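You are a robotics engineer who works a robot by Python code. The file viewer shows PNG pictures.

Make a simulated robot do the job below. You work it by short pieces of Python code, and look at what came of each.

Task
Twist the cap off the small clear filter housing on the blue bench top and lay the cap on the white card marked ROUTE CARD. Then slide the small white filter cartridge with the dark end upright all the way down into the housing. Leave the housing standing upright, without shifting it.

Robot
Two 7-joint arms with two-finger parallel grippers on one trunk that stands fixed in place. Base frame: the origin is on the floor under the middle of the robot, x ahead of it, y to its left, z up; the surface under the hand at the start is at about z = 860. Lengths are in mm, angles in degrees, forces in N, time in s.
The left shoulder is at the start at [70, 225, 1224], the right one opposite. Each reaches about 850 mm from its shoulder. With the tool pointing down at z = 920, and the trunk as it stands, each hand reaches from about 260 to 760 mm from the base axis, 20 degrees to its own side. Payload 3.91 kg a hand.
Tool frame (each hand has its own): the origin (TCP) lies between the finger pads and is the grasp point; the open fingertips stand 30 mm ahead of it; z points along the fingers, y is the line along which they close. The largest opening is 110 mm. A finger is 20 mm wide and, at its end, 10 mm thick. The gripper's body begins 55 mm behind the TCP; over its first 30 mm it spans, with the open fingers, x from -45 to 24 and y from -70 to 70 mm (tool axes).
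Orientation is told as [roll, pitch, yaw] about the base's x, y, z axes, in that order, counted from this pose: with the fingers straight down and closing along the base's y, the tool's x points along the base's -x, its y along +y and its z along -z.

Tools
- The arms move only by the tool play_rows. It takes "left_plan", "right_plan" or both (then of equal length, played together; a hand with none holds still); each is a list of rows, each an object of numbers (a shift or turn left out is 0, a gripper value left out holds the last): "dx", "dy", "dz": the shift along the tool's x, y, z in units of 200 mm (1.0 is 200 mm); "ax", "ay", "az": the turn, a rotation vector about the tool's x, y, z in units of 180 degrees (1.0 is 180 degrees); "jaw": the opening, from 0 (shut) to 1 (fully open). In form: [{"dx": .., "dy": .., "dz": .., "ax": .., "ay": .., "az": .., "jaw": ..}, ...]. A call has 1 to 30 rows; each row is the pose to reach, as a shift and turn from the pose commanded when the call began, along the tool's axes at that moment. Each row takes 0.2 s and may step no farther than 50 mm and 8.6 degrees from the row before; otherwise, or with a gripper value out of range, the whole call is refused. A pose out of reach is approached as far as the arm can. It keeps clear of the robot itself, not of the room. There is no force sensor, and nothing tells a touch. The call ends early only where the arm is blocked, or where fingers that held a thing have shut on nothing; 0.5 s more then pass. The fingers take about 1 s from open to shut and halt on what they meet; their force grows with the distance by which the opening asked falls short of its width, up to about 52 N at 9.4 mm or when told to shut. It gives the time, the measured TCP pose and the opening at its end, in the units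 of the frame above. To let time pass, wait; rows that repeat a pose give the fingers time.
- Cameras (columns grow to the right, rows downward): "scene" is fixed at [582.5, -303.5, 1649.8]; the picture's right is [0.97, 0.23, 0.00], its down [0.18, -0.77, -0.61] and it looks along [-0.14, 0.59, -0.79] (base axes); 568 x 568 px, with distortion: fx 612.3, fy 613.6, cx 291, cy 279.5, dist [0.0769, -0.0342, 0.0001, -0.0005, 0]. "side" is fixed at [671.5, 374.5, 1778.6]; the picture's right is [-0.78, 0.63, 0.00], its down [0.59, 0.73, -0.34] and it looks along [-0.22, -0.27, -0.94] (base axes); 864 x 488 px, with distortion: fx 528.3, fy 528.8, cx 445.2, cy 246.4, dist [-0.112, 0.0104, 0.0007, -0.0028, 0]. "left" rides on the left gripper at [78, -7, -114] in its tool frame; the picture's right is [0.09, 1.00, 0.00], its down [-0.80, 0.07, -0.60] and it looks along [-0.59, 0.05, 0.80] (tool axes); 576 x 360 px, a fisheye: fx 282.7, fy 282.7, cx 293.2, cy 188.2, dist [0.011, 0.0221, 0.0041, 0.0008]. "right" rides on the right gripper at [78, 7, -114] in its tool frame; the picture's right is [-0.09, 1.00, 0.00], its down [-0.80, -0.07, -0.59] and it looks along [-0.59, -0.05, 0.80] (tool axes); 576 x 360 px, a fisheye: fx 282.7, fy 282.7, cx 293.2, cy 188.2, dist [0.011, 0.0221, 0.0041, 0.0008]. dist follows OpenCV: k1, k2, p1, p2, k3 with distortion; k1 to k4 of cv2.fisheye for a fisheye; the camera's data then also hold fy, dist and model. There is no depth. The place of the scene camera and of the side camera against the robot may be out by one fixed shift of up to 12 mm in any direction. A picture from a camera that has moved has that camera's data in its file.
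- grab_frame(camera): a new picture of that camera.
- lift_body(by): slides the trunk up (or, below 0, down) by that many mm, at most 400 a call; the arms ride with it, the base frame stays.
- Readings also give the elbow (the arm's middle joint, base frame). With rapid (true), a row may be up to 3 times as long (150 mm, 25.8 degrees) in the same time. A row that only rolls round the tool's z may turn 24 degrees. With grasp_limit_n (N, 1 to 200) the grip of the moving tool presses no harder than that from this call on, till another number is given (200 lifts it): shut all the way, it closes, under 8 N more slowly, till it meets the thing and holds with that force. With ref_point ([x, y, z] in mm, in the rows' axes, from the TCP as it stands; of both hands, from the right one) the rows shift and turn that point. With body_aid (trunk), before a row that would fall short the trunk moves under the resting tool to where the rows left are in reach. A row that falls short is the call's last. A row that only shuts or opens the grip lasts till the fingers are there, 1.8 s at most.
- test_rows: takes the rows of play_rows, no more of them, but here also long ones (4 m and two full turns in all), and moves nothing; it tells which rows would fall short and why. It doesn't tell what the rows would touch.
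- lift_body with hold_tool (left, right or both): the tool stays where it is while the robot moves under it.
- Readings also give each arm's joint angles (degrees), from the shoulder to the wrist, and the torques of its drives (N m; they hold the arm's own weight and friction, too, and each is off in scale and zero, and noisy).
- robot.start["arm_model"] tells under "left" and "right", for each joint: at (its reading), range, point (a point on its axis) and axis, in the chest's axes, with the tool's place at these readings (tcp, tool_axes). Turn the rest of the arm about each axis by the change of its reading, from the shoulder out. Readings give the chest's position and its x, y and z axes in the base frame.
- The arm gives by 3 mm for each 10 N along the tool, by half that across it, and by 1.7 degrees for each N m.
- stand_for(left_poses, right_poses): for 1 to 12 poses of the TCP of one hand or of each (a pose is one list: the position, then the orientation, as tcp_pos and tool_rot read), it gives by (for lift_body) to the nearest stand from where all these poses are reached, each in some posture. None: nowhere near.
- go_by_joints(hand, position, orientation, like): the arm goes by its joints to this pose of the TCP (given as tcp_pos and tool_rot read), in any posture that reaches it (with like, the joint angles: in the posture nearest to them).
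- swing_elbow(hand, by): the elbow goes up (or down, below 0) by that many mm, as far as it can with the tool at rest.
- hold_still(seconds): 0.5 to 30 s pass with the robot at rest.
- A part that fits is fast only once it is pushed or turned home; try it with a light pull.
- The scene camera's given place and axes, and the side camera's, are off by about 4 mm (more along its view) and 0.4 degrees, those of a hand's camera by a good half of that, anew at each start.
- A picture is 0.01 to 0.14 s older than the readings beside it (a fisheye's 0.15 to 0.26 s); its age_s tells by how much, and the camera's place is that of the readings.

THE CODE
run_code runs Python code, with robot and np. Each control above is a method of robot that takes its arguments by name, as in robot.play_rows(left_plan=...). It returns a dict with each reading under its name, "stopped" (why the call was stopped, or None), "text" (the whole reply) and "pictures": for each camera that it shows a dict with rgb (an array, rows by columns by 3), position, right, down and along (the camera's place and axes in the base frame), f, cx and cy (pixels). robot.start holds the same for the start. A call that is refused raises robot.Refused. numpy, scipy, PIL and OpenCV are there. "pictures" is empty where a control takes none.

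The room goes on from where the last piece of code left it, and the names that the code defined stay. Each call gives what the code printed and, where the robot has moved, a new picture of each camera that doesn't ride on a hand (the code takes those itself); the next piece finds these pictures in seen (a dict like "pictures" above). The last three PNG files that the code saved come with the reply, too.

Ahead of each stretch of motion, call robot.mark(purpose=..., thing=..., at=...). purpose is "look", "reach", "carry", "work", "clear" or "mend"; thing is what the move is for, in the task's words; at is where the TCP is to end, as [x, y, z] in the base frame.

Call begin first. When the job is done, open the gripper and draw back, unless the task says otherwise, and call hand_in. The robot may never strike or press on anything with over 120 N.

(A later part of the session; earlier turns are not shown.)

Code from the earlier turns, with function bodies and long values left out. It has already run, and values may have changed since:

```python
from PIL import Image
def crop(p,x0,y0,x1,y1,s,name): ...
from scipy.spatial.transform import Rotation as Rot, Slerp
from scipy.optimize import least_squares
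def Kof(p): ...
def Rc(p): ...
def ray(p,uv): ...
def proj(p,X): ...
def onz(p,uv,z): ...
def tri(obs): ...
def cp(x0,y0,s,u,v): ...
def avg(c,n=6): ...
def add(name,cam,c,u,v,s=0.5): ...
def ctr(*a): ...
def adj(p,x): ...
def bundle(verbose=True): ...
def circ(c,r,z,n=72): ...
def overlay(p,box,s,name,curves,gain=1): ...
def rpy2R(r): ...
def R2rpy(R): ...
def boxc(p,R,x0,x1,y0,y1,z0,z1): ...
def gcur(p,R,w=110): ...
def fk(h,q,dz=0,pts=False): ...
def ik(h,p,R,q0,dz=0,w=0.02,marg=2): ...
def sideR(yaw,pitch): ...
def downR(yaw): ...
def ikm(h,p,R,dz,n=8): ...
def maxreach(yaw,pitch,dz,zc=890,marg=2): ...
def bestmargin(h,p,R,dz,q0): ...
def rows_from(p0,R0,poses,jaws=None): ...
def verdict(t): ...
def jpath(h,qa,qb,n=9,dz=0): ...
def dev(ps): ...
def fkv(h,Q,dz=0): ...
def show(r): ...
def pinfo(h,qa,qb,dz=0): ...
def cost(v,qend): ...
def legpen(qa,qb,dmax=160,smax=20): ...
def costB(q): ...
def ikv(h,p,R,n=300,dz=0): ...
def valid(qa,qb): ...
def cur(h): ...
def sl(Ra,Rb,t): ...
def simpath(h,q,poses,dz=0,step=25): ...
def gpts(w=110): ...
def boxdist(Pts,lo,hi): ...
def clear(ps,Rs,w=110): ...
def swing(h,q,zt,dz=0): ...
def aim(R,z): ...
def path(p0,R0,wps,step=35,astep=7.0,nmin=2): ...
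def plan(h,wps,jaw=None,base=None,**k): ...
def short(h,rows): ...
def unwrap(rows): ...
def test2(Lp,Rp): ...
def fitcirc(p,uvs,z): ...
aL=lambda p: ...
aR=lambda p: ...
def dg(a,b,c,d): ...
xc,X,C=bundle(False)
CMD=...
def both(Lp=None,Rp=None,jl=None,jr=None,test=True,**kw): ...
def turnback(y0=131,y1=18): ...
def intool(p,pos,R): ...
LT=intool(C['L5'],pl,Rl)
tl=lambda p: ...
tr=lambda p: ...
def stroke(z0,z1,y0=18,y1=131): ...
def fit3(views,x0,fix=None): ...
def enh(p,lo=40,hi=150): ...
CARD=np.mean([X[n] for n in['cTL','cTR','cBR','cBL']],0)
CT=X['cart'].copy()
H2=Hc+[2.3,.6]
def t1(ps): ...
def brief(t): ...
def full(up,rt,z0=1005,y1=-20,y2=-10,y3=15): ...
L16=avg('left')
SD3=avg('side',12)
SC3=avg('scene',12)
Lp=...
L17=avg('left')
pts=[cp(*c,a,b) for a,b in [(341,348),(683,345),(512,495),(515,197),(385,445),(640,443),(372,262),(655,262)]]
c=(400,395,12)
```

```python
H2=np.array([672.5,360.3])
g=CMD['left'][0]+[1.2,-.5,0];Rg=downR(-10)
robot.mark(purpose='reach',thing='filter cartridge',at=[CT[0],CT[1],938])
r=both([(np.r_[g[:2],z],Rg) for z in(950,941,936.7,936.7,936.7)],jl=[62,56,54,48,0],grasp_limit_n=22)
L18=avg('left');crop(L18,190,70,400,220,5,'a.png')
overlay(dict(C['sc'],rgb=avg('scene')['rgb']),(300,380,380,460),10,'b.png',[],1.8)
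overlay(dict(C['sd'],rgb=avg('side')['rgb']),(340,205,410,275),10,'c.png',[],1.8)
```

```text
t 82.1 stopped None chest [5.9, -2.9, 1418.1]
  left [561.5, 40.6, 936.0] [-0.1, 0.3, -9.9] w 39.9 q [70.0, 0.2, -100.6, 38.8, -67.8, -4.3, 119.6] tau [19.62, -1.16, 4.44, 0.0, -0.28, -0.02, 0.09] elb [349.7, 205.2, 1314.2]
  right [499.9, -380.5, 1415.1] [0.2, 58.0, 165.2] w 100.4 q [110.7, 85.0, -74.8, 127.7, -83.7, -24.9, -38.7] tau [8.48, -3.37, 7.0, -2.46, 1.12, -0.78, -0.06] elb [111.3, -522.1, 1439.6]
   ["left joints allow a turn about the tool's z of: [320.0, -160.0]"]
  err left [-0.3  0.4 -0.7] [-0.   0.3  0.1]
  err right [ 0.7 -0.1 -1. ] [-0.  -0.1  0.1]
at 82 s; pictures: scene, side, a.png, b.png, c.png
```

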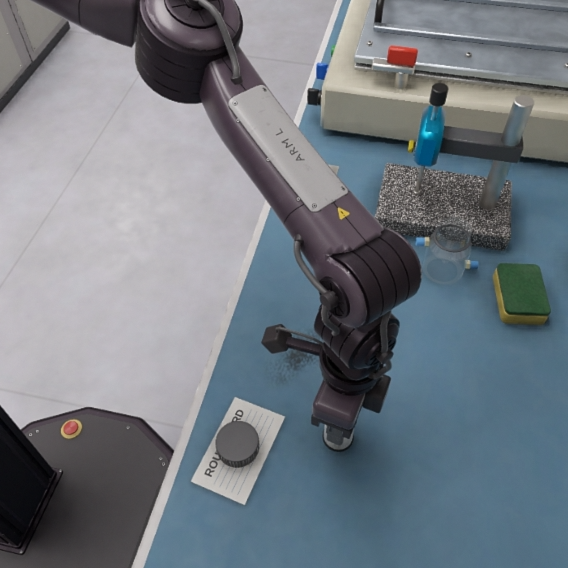

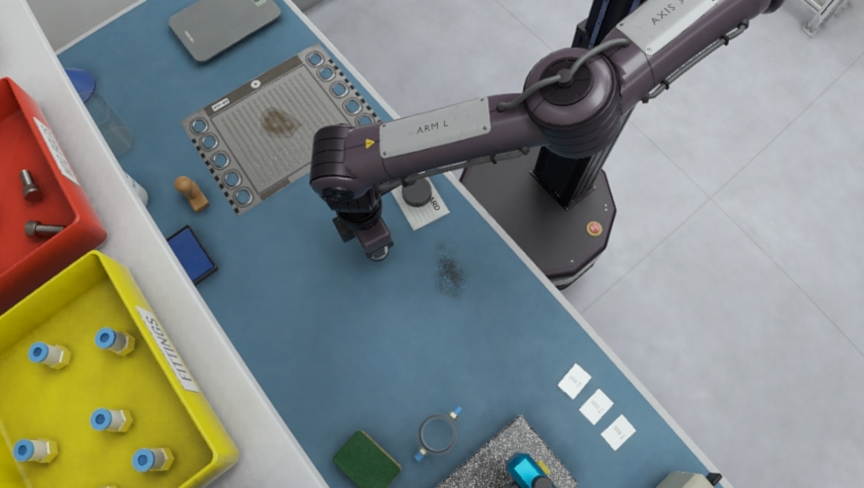

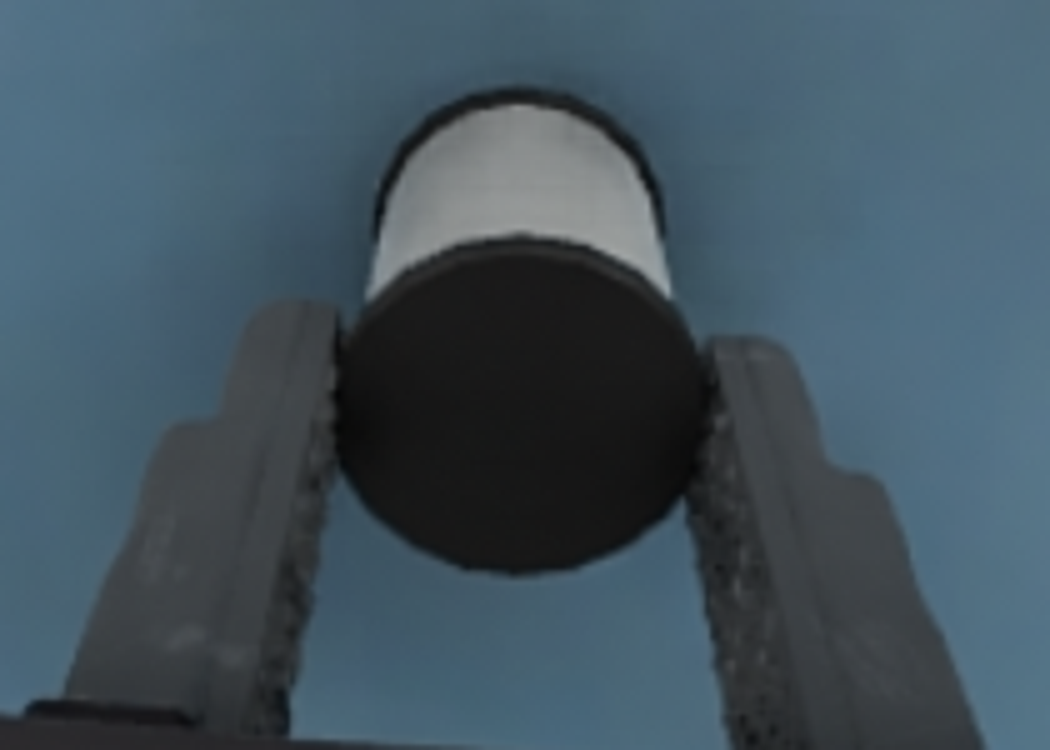

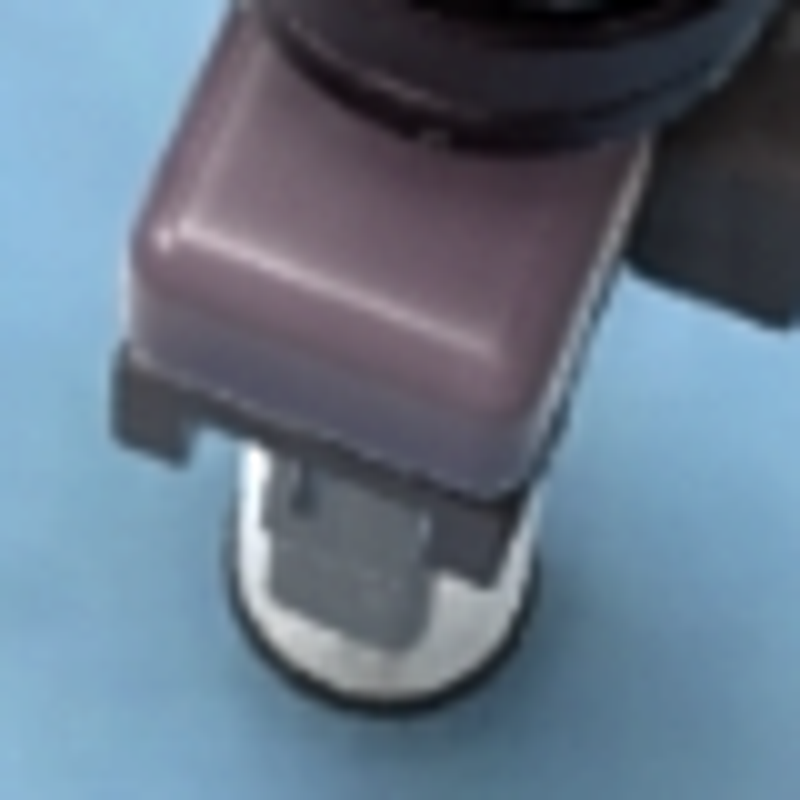

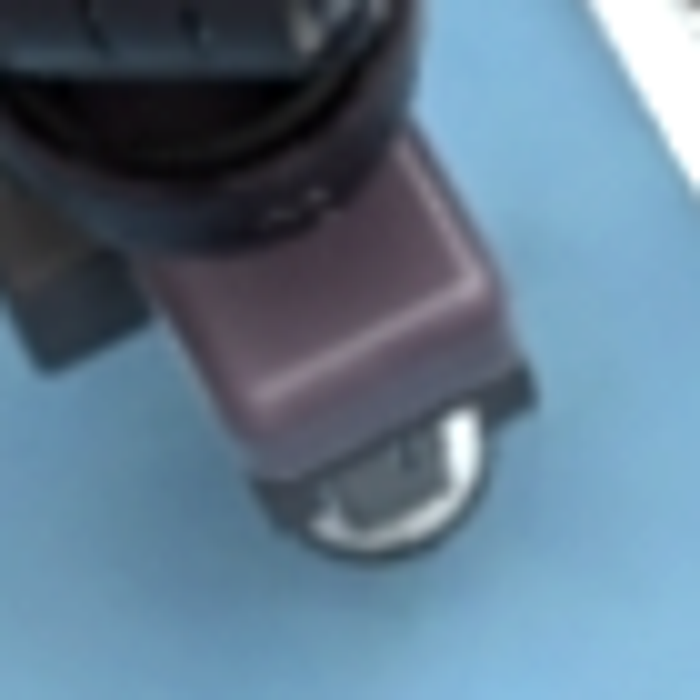

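```python
Y3=15
Lp=path(*CMD['left'],[(np.r_[g[:2]+[1,3],962],downR(-10)),((600,150,1022),downR(0)),((647,285,1051),downR(10)),(np.r_[H2+[1.2,0],1044],downR(Y3))],step=32)
print(np.array([p for p,_ in Lp]))
robot.mark(purpose='carry',thing='filter cartridge to the housing',at=[H2[0],H2[1],1044])
r=both(Lp)
L19=avg('left',8);crop(L19,220,40,370,200,6,'a.png')
SC4=avg('scene',10);overlay(dict(C['sc'],rgb=SC4['rgb']),(410,180,495,290),9,'b.png',[],1.5)
```

```text
[[ 562.2   41.6  953.7]
 [ 565.6   51.5  976.2]
 [ 574.    75.4  993.6]
 [ 585.1  107.2 1007.6]
 [ 596.4  139.7 1018.7]
 [ 606.3  168.2 1027.8]
 [ 616.4  197.1 1036.5]
 [ 626.6  226.6 1044. ]
 [ 637.   256.4 1049.1]
 [ 647.4  286.  1051. ]
 [ 657.8  315.6 1049.9]
 [ 668.4  345.4 1046.6]
 [ 673.7  360.3 1044. ]]
t 88.5 stopped None chest [4.4, -0.5, 1418.2]
  left [671.7, 360.5, 1043.9] [-0.3, 0.0, 14.7] w 39.9 q [54.8, 13.1, 8.4, 32.5, -23.7, -87.9, 23.0] tau [21.41, 2.47, 0.02, 8.29, -0.13, -0.05, 0.07] elb [319.9, 294.8, 1268.5]
  right [501.2, -380.8, 1414.9] [0.2, 58.0, 165.2] w 100.4 q [110.7, 85.2, -74.8, 127.7, -83.5, -24.8, -38.9] tau [7.96, -3.51, 6.75, -2.44, 1.08, -0.7, -0.06] elb [109.7, -521.1, 1438.5]
   ["left joints allow a turn about the tool's z of: [210.0, -210.0]"]
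  err left [-2.   0.2 -0.1] [-0.3 -0.1 -0.3]
  err right [ 2.  -0.4 -1.2] [-0.  -0.1  0.1]
at 89 s; pictures: scene, side, a.png, b.png
```

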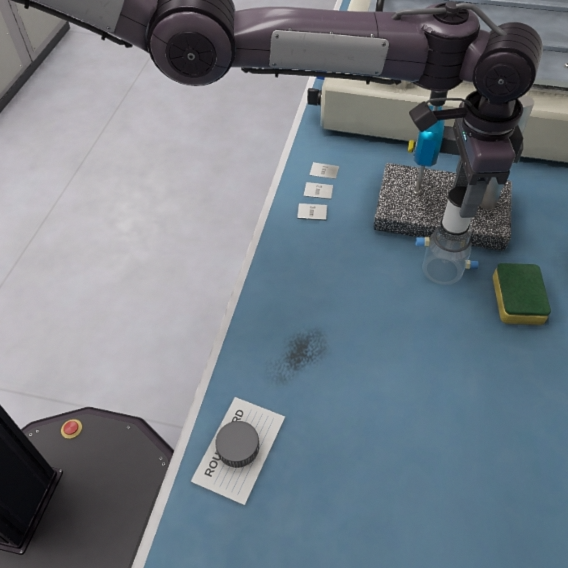

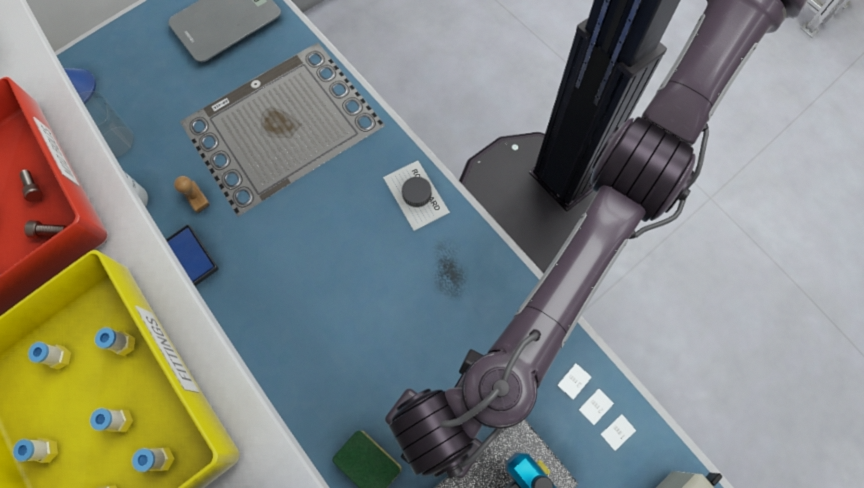

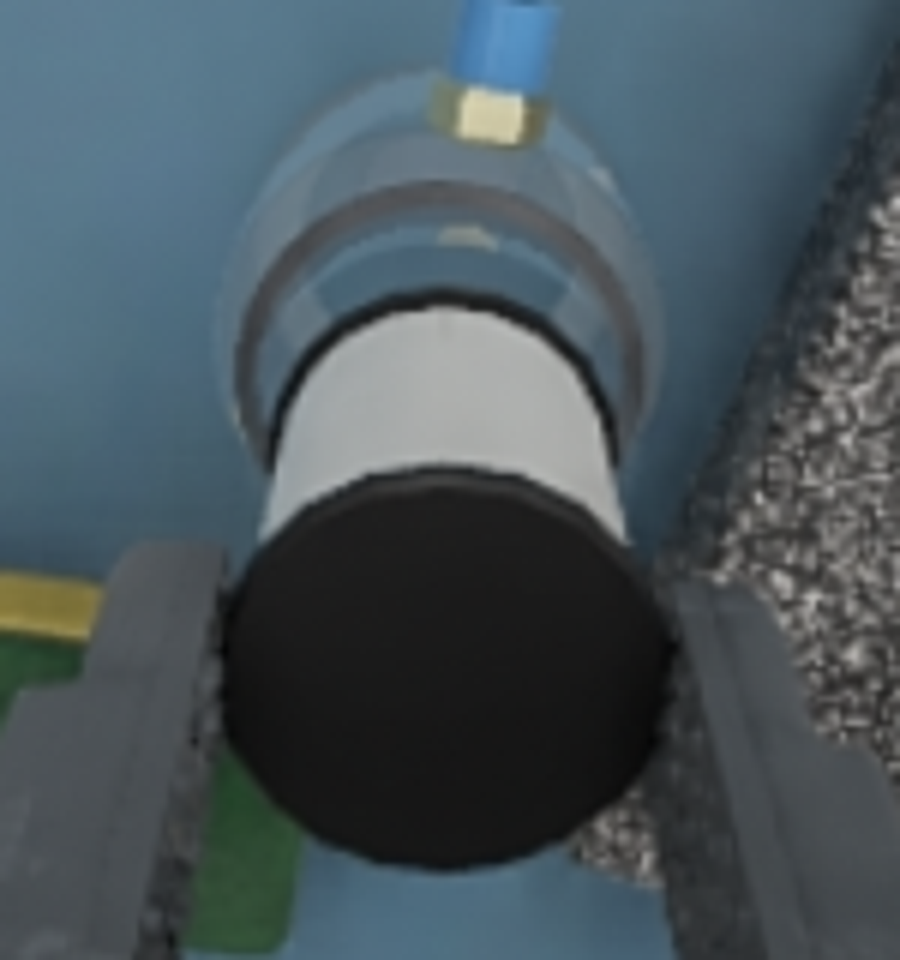

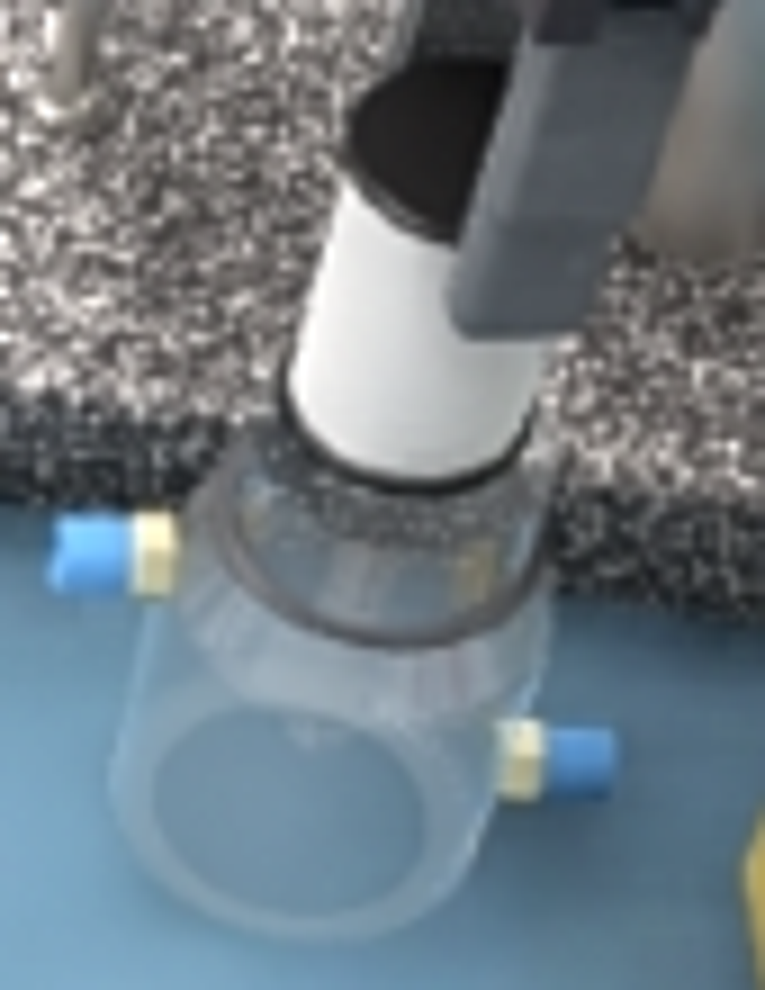

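```python
from scipy.ndimage import map_coordinates, gaussian_filter
def edges(p,ce,z,r0,r1,angs,sign,chan):
    im=p['rgb'].astype(float)@np.array(chan);out=[]
    for a in np.radians(angs):
        rr=np.linspace(r0,r1,61);v=0
        for da in np.radians([-3,-1.5,0,1.5,3]):
            uv=proj(p,np.c_[ce[0]+rr*np.cos(a+da),ce[1]+rr*np.sin(a+da),np.full(61,z)]);v=v+map_coordinates(im,uv[:,::-1].T,order=3)
        k=np.argmin(v) if sign==0 else np.argmax(sign*np.gradient(v))
        out.append(proj(p,[ce[0]+rr[k]*np.cos(a),ce[1]+rr[k]*np.sin(a),z])[0])
    return np.array(out)
def measure(Lpic,Spic,zb):
    pL=aL(Lpic);pS=dict(C['sc'],rgb=Spic['rgb']);res={}
    for nm,p,a0 in[('left',pL,195),('scene',pS,262)]:
        an=np.arange(a0-80,a0+81,8)
        ring=fitcirc(p,edges(p,H2,938,23,30,an,0,[0,0,1]),938)
        cart=fitcirc(p,edges(p,H2,zb+2,15.5,23,an,-1,[1,1,0]),zb+2)
        top=fitcirc(p,edges(p,H2,zb+55,17,24,np.arange(a0-50,a0+51,8) if nm=='left' else np.arange(180,245,6),1,[1,1,0]),zb+55)
        print(nm,'ring',ring,'cart',cart,'top',top,'cart-ring',cart[0][:2]-ring[0][:2]);res[nm]=(ring[0],cart[0])
    return res,pL,pS
res,pL,pS=measure(L19,SC4,966)
overlay(pL,(220,40,370,200),6,'a.png',[circ(res['left'][0],res['left'][0][2],938),circ(res['left'][1],res['left'][1][2],968),circ(res['left'][0],24.5,955.5)],1.3)
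overlay(pS,(410,180,495,290),9,'b.png',[circ(res['scene'][0],res['scene'][0][2],938),circ(res['scene'][1],res['scene'][1][2],968),circ(res['scene'][0],24.5,955.5)],1.3)
```

```text
left ring (array([672.6, 358.6,  26.3]), np.float64(0.8015593009266553)) cart (array([672.4, 358.9,  19.2]), np.float64(0.2473015416804003)) top (array([670.8, 358.1,  19.5]), np.float64(0.621488877378173)) cart-ring [-0.2  0.3]
scene ring (array([673.6, 358.4,  25.9]), np.float64(5.103201471705567)) cart (array([670.9, 359.6,  19. ]), np.float64(0.41239417091122377)) top (array([669.2, 359.4,  19.5]), np.float64(1.0399230273161422)) cart-ring [-2.7  1.2]
at 89 s; pictures: a.png, b.png
```

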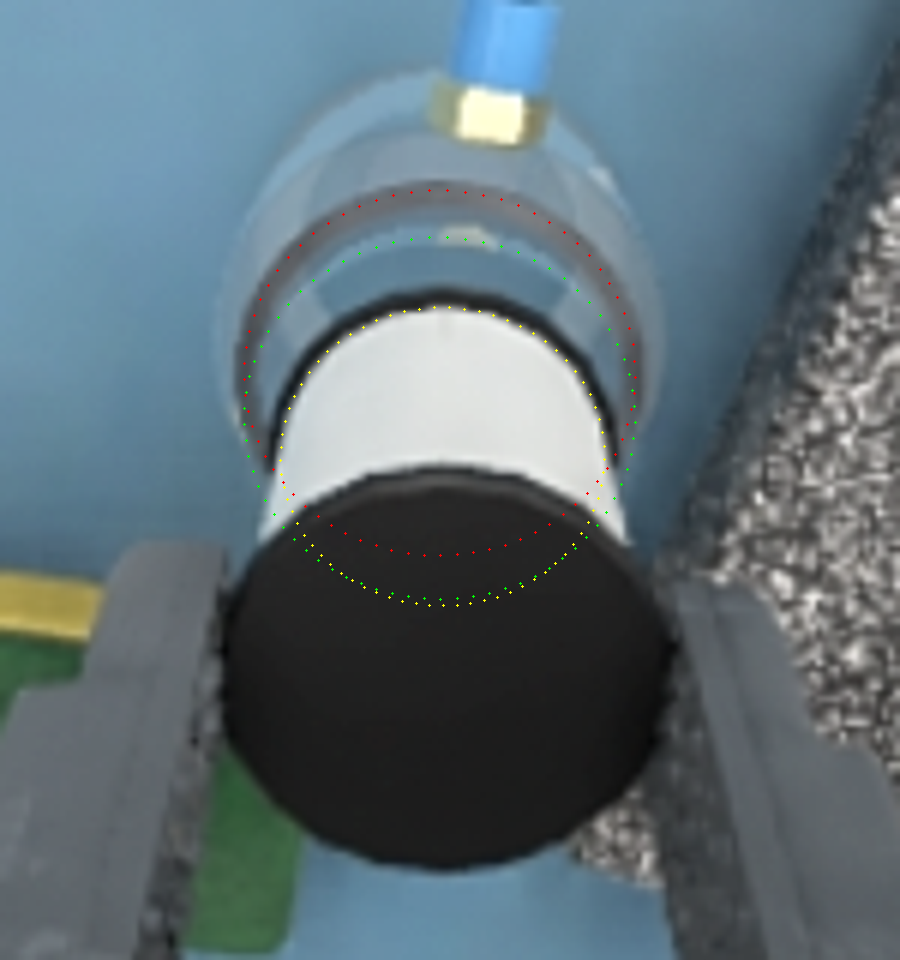

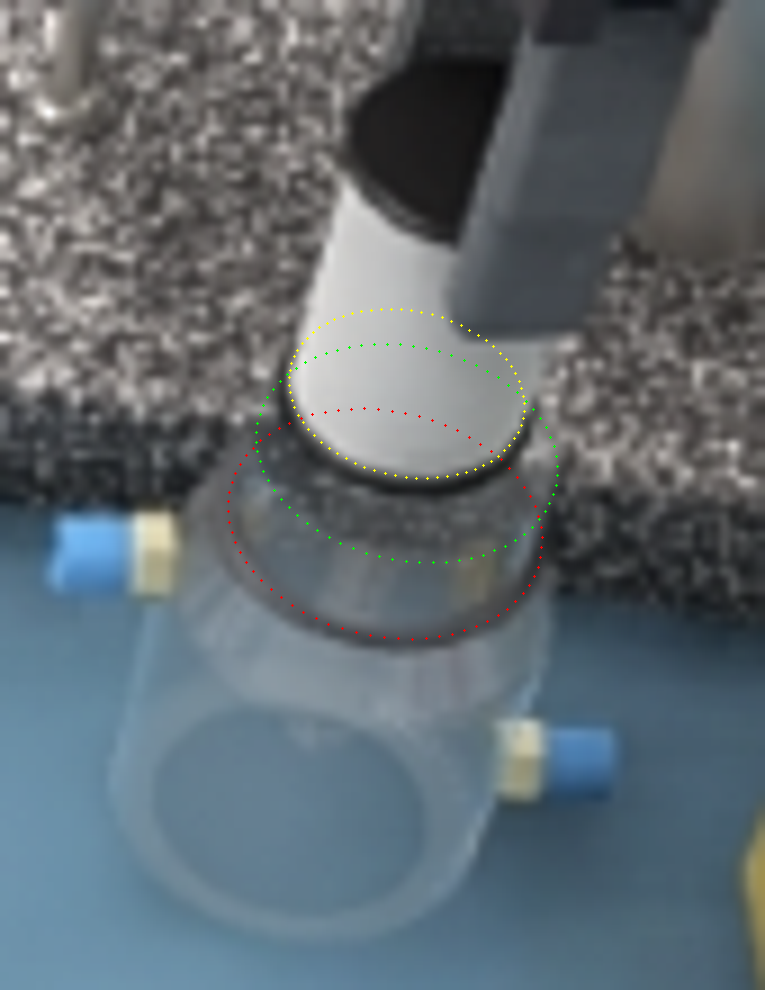

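```python
B=CMD['left'][0][:2]+[1.3,0.1]
robot.mark(purpose='carry',thing='filter cartridge into the housing',at=[H2[0],H2[1],1036.5])
r=both([(np.r_[B,z],downR(Y3)) for z in(1040,1036.5)])
L20=avg('left',8);SC5=avg('scene',10)
res,pL,pS=measure(L20,SC5,958.5)
overlay(pL,(220,40,370,200),6,'a.png',[circ(res['left'][0],24.5,955.5)],1.3)
overlay(pS,(410,180,495,290),9,'b.png',[circ(H2,26.3,937),circ(H2,21,958.5)],1.3)
```

```text
t 89.3 stopped None chest [4.6, -0.4, 1418.2]
  left [675.3, 360.2, 1035.1] [-0.3, 0.0, 14.8] w 39.9 q [56.2, 13.4, 7.2, 28.9, -22.3, -85.6, 22.1] tau [21.06, 2.89, 0.64, 8.71, -0.28, -0.11, 0.09] elb [321.3, 295.7, 1274.5]
  right [501.4, -380.8, 1414.8] [0.2, 58.0, 165.2] w 100.4 q [110.7, 85.2, -74.8, 127.7, -83.5, -24.8, -38.9] tau [8.48, -3.57, 7.15, -2.22, 1.07, -0.75, -0.02] elb [109.7, -521.1, 1438.5]
   ["left joints allow a turn about the tool's z of: [210.0, -200.0]"]
  err left [ 0.3 -0.2 -1.4] [-0.3 -0.1 -0.2]
  err right [ 2.2 -0.4 -1.3] [-0.  -0.1  0.1]
left ring (array([672.1, 358.3,  25.8]), np.float64(0.9743318206750473)) cart (array([674.9, 358.2,  19.1]), np.float64(0.24123020832783482)) top (array([676.2, 358.7,  22.4]), np.float64(0.8084400984437501)) cart-ring [ 2.8 -0. ]
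scene ring (array([673.6, 358.6,  26. ]), np.float64(5.102136282803048)) cart (array([674. , 360.1,  19.1]), np.float64(0.3678693460621467)) top (array([683.3, 367.5,  32.6]), np.float64(0.3641592390705384)) cart-ring [0.4 1.6]
at 89 s; pictures: scene, side, a.png, b.png
```

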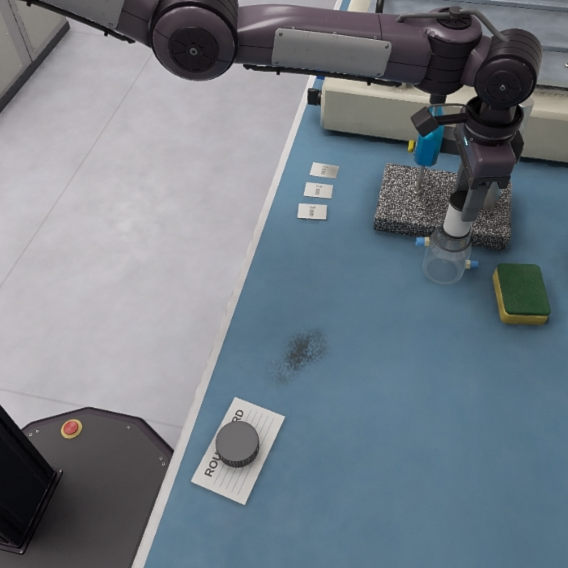

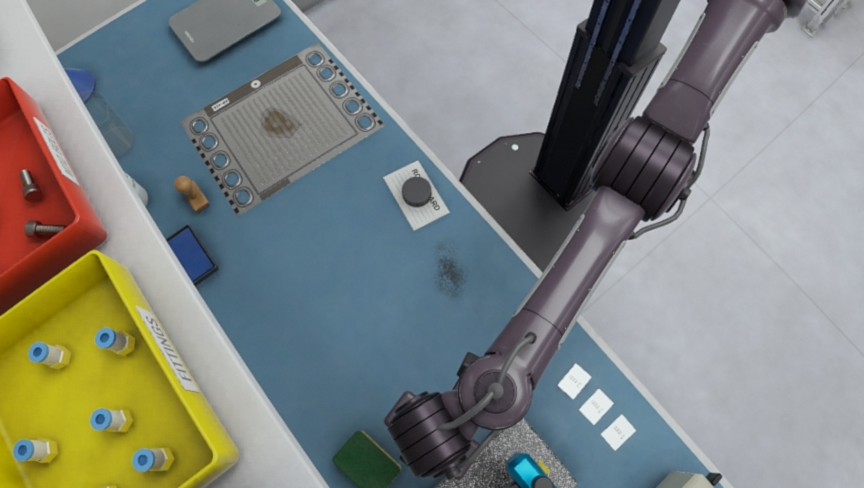

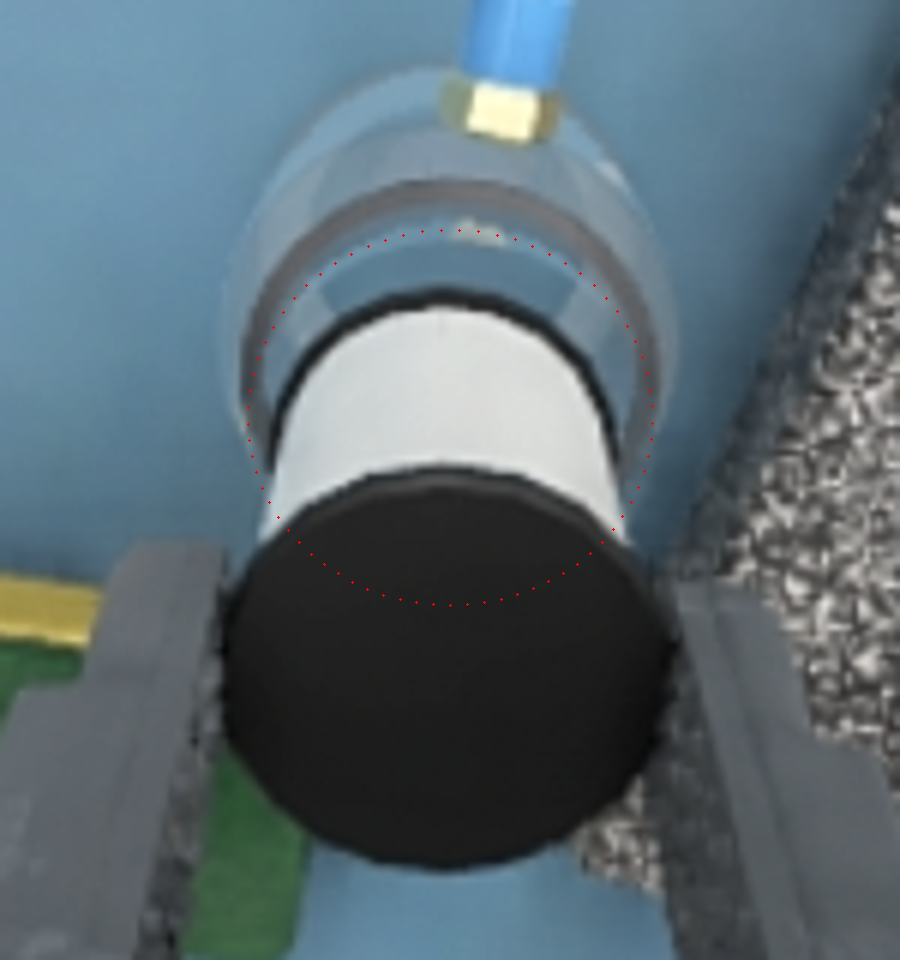

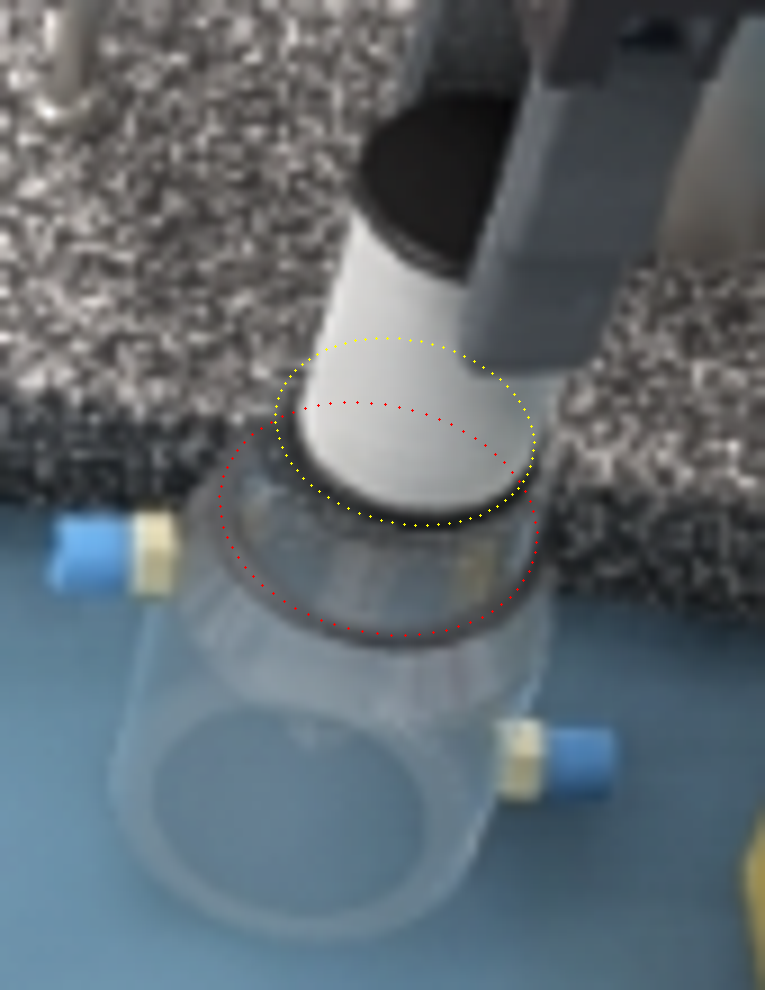

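```python
pS3=dict(C['sc'],rgb=SC3['rgb'])
def lat(p): d=H2-p['position'][:2];d/=np.linalg.norm(d);return np.array([d[1],-d[0]])
ls,ll=lat(pS3),lat(pL)
def fitr(p,uvs,z,r=None):
    Q=np.array([onz(p,uv,z)[:2] for uv in uvs]);s=least_squares(lambda x:np.linalg.norm(Q-x[:2],axis=1)-(r or x[2]),np.r_[H2,25],loss='cauchy',f_scale=.3);return s.x,np.median(np.abs(s.fun)).round(2)
a=fitr(pS3,edges(pS3,[673,358.5],938,23,29,np.arange(202,323,6),0,[0,0,1]),938,26.2);print(a,a[0][:2]@ls)
b=fitr(pS3,edges(pS3,H2,860,21,29,np.arange(0,360,10),1,[1,1,0]),860);print(b,b[0][:2]@ls)
print('H2',H2@ls,'cart',res['scene'][1][:2]@ls)
ref=np.mean([a[0][:2]@ls,b[0][:2]@ls,H2@ls])
def offs(res): return np.linalg.solve([ls,ll],[res['scene'][1][:2]@ls-ref,(res['left'][1][:2]-res['left'][0][:2])@ll])
print('offset',offs(res))
crop(enh(L20,60,130),250,60,340,130,11,'a.png')
```

```text
(array([676.1, 358.7,  25. ]), np.float64(0.86)) 618.4314881531311
(array([672.5, 358.7,  24.4]), np.float64(0.17)) 614.8149724890478
H2 614.5960023628918 cart 616.0727388162296
offset [-0.  -1.2]
at 89 s; pictures: a.png
```

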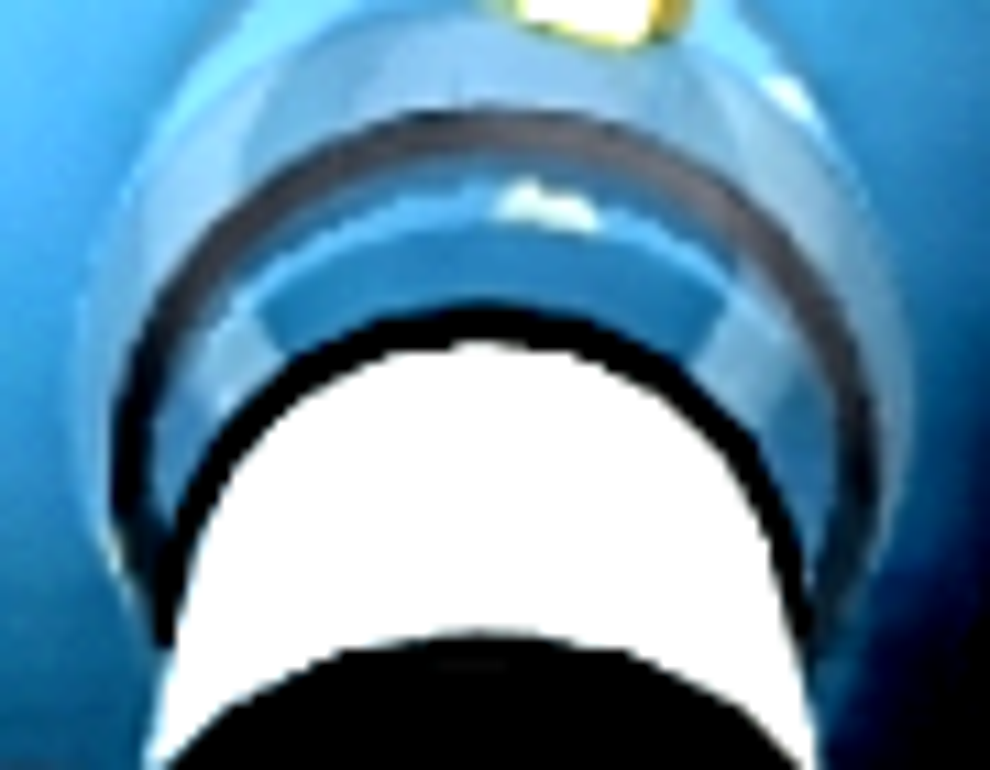

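```python
ref=614.7;print(offs(res))
B=B+[-1.5,.5]
r=both([(np.r_[B,1036],downR(Y3))])
L21=avg('left',8);SC6=avg('scene',10)
res,pL,pS=measure(L21,SC6,957.8);print(offs(res))
crop(enh(L21,60,130),250,60,340,130,11,'a.png')
```

```text
[ 1.3 -0.7]
t 89.7 stopped None chest [4.3, -0.4, 1418.2]
  left [672.8, 361.2, 1036.6] [-0.3, 0.0, 14.7] w 39.9 q [55.6, 13.3, 7.5, 29.8, -22.7, -86.0, 22.3] tau [21.48, 3.22, 0.8, 7.95, -0.2, -0.05, 0.09] elb [320.8, 296.9, 1269.2]
  right [501.1, -380.8, 1415.0] [0.2, 58.0, 165.2] w 100.4 q [110.7, 85.2, -74.8, 127.7, -83.5, -24.8, -38.9] tau [8.28, -3.51, 6.92, -2.73, 1.12, -0.79, -0.08] elb [109.7, -521.1, 1438.5]
   ["left joints allow a turn about the tool's z of: [210.0, -200.0]"]
  err left [-0.7  0.3  0.6] [-0.3 -0.1 -0.3]
  err right [ 1.9 -0.4 -1.1] [-0.  -0.1  0.1]
left ring (array([671.4, 359. ,  26.3]), np.float64(1.15616968257034)) cart (array([672.6, 359.6,  19.3]), np.float64(0.2937228220650496)) top (array([670.6, 358.8,  19.3]), np.float64(0.6654536122835886)) cart-ring [1.2 0.6]
scene ring (array([673.5, 358.5,  26. ]), np.float64(4.971225395638179)) cart (array([672.1, 360.6,  19. ]), np.float64(0.4109293188339187)) top (array([671. , 359.7,  19.3]), np.float64(0.14304650049712464)) cart-ring [-1.4  2.1]
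[-0.6 -0.1]
at 90 s; pictures: scene, side, a.png
```

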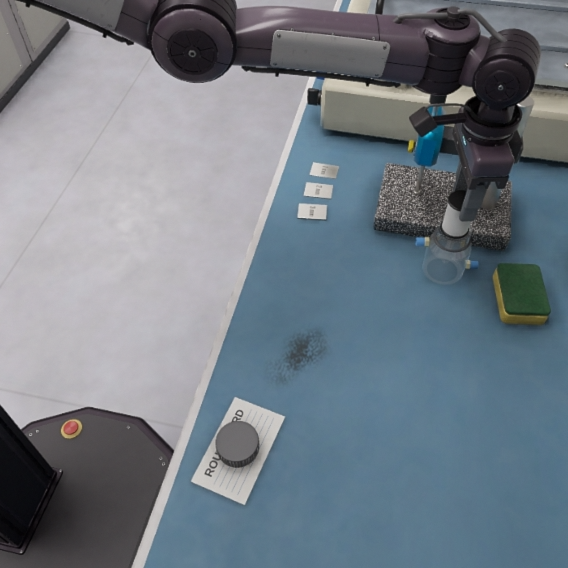

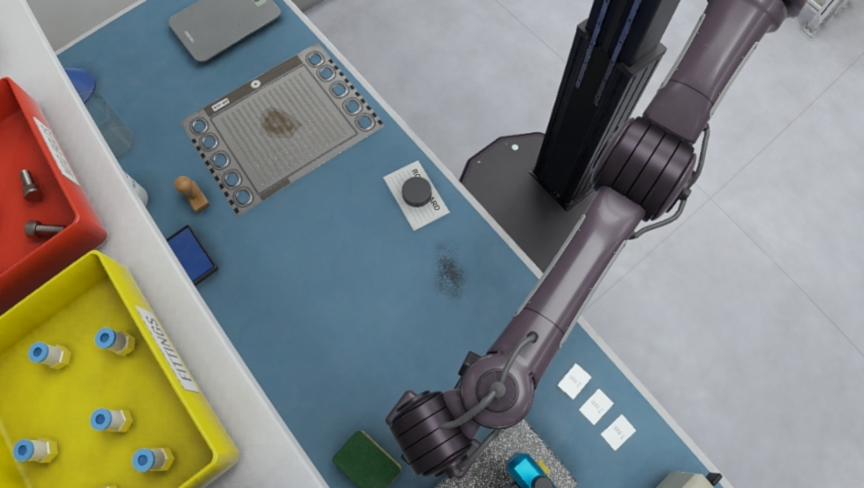

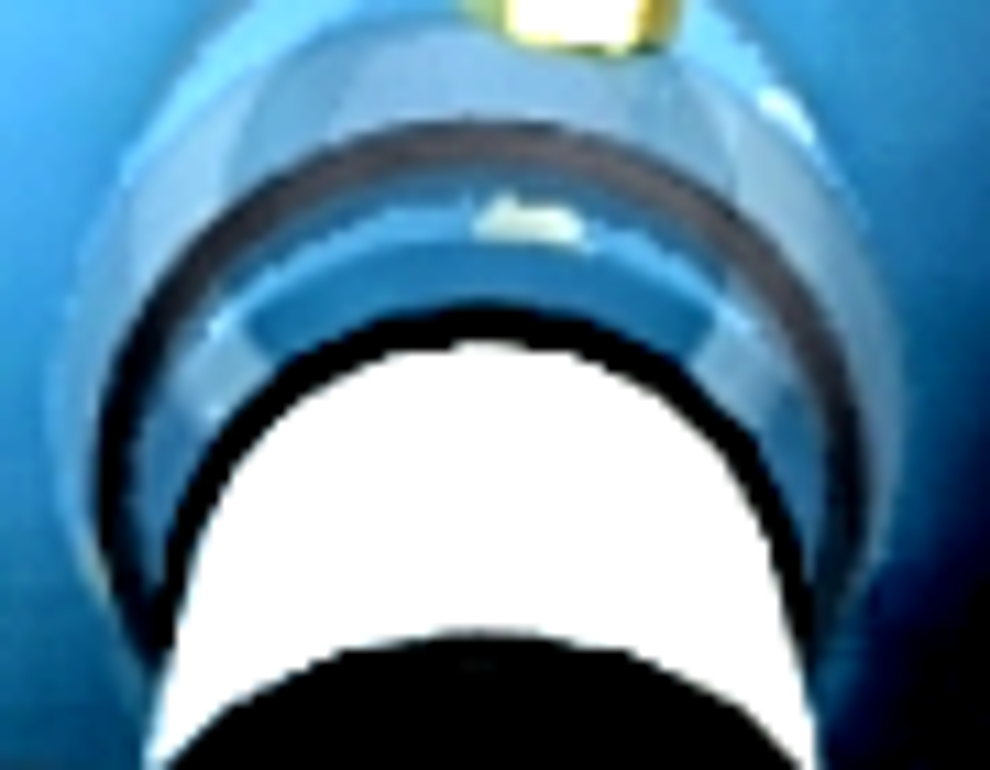

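```python
robot.mark(purpose='work',thing='filter cartridge into the housing',at=[H2[0],H2[1],988])
r=robot.lift_body(by=-10);show(r)
L22=avg('left',8);SC7=avg('scene',10)
res,pL,pS=measure(L22,SC7,947.8);print(offs(res))
crop(enh(L22,60,130),250,60,340,130,11,'a.png');overlay(pS,(410,180,495,290),9,'b.png',[],1.5)
```

```text
t 90.6 stopped None chest [6.1, 0.1, 1410.4]
  left [675.0, 360.5, 1025.1] [-0.3, 0.0, 14.7] w 39.8 q [55.8, 13.6, 7.3, 29.2, -24.0, -85.6, 23.4] tau [20.83, 2.34, 0.5, 8.59, -0.28, -0.27, 0.14] elb [324.0, 296.4, 1261.0]
  right [499.8, -380.4, 1405.5] [0.2, 58.0, 165.2] w 100.4 q [108.2, 85.2, -72.3, 127.8, -83.7, -25.0, -38.9] tau [9.02, -2.72, 7.45, -2.44, 1.0, -0.59, -0.05] elb [110.6, -522.3, 1427.6]
left ring (array([669. , 359.1,  26.7]), np.float64(1.0759581906426838)) cart (array([669.6, 359.4,  19.7]), np.float64(0.35839731843165623)) top (array([673.4, 361. ,  21.4]), np.float64(0.21511490177698178)) cart-ring [0.5 0.4]
scene ring (array([669.6, 357.3,  25.4]), np.float64(1.3849261531015848)) cart (array([669.7, 360.8,  19.1]), np.float64(0.5428497568641788)) top (array([681.5, 370.2,  31.7]), np.float64(1.333250709934827)) cart-ring [0.1 3.5]
[-3.1 -1.1]
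at 91 s; pictures: scene, side, a.png, b.png
```

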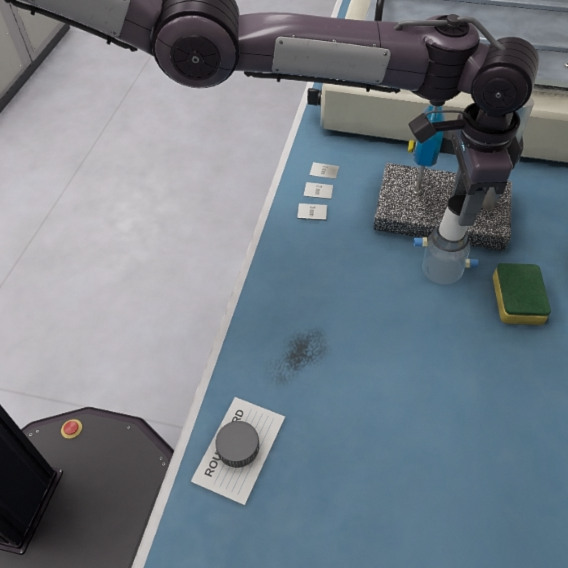

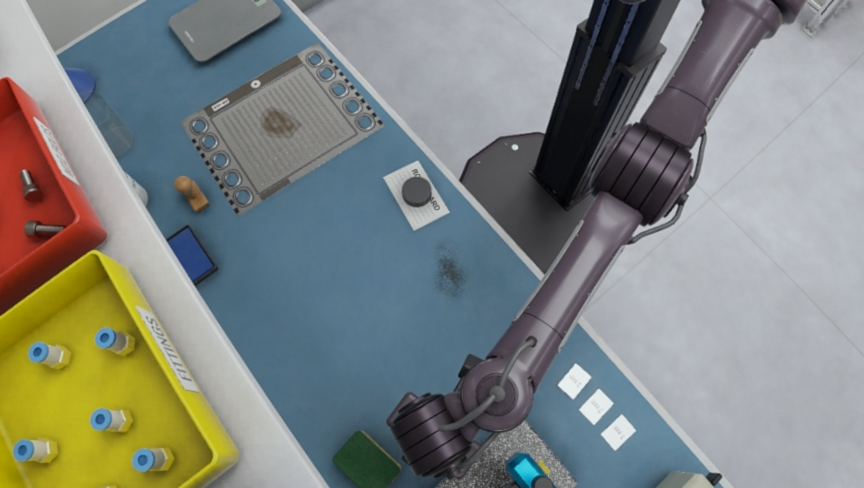

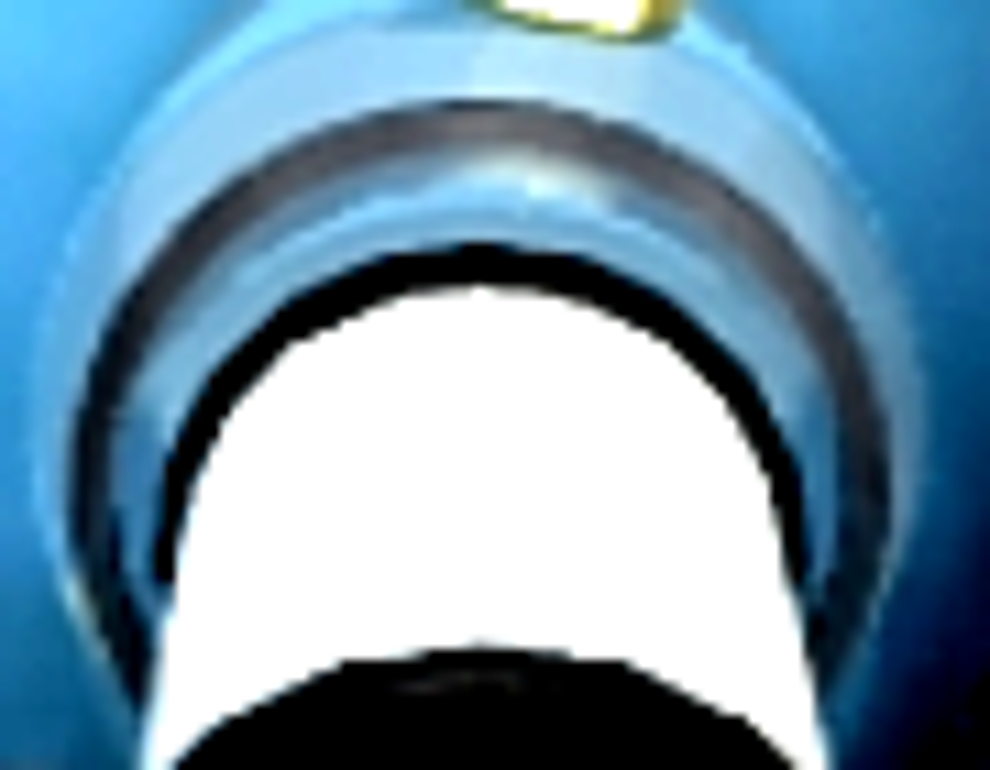

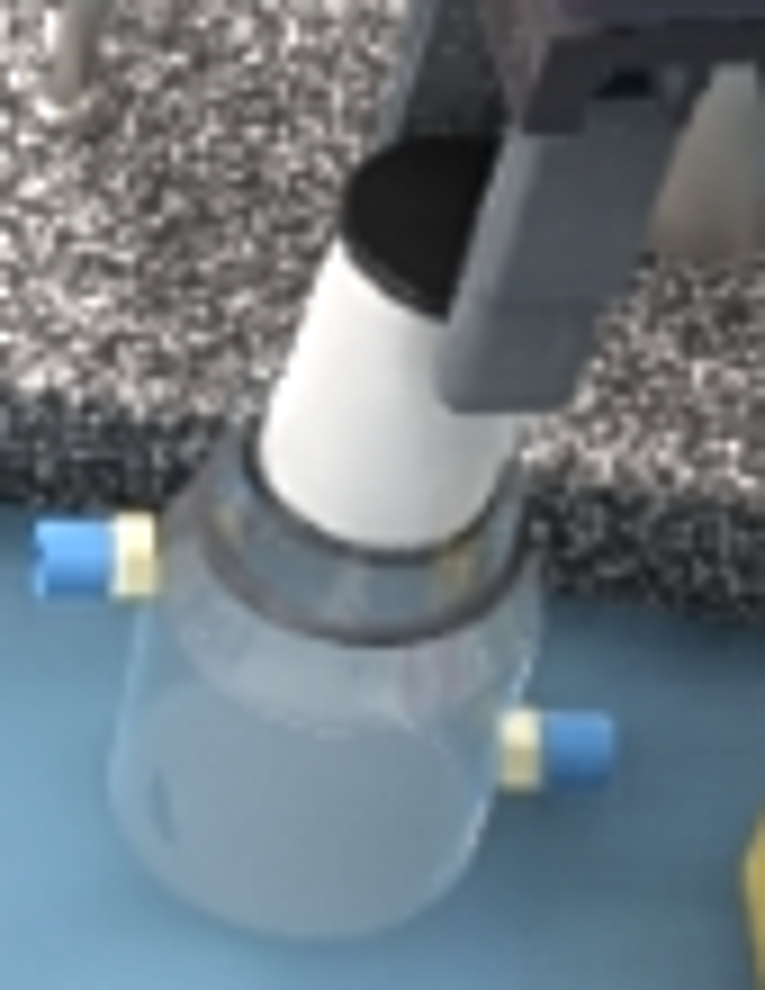

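```python
L23=avg('left',10);SC8=avg('scene',12);print(L23['position'],L22['position'],L21['position'])
def cart_tool(p):
    q=tl(p)
    eb=edges(q,[2,0],75.5,13,25,np.arange(-80,81,8),-1,[1,1,0])
    et=edges(q,[0,0],23,17,24,np.arange(-48,49,8),1,[1,1,0])
    ef=edges(q,[0,0],20.5,17,24,np.arange(135,226,8),1,[1,1,0])
    def mk(x):
        R=Rot.from_rotvec(np.radians([x[3],x[4],0])).as_matrix();return [circ([0,0],r_,h,1440)@R.T+x[:3] for r_,h in[(19.1,55),(20.9,2.5),(20.9,0)]]
    def f(x):
        return np.concatenate([np.linalg.norm(proj(q,cu)[None]-e[:,None],axis=2).min(1) for cu,e in zip(mk(x),[eb,et,ef])])
    s=least_squares(f,[.1,.1,20.5,.1,2],loss='soft_l1',f_scale=.5,diff_step=1e-3);return s.x,np.median(s.fun).round(2),mk(s.x)
for nm,p in[('L18',L18),('L21',L21),('L23',L23)]: x,e,cu=cart_tool(p);print(nm,x,e)
overlay(tl(L23),(230,40,360,200),6,'a.png',cu and [c_[::30] for c_ in cu],1.4)
im=np.hstack([np.array(crop(enh(p,20,170),420,190,485,290,8,'b.png')) for p in(SC6,SC8)]);Image.fromarray(im).save('b.png')
im=np.vstack([np.array(crop(enh(p,10,150),250,60,340,115,10,'c.png')) for p in(L21,L23)]);Image.fromarray(im).save('c.png')
```

```text
[ 600.   334.7 1140.3] [ 600.   334.7 1140.3] [ 600.4  333.6 1149.1]
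L18 [ 0.5  0.3 21.3 -0.1  0.2] 0.11
L21 [ 0.2  0.2 21.5 -0.3  0.3] 0.15
L23 [ 0.2  0.2 21.2  0.3  4.7] 0.12
at 91 s; pictures: a.png, b.png, c.png
```

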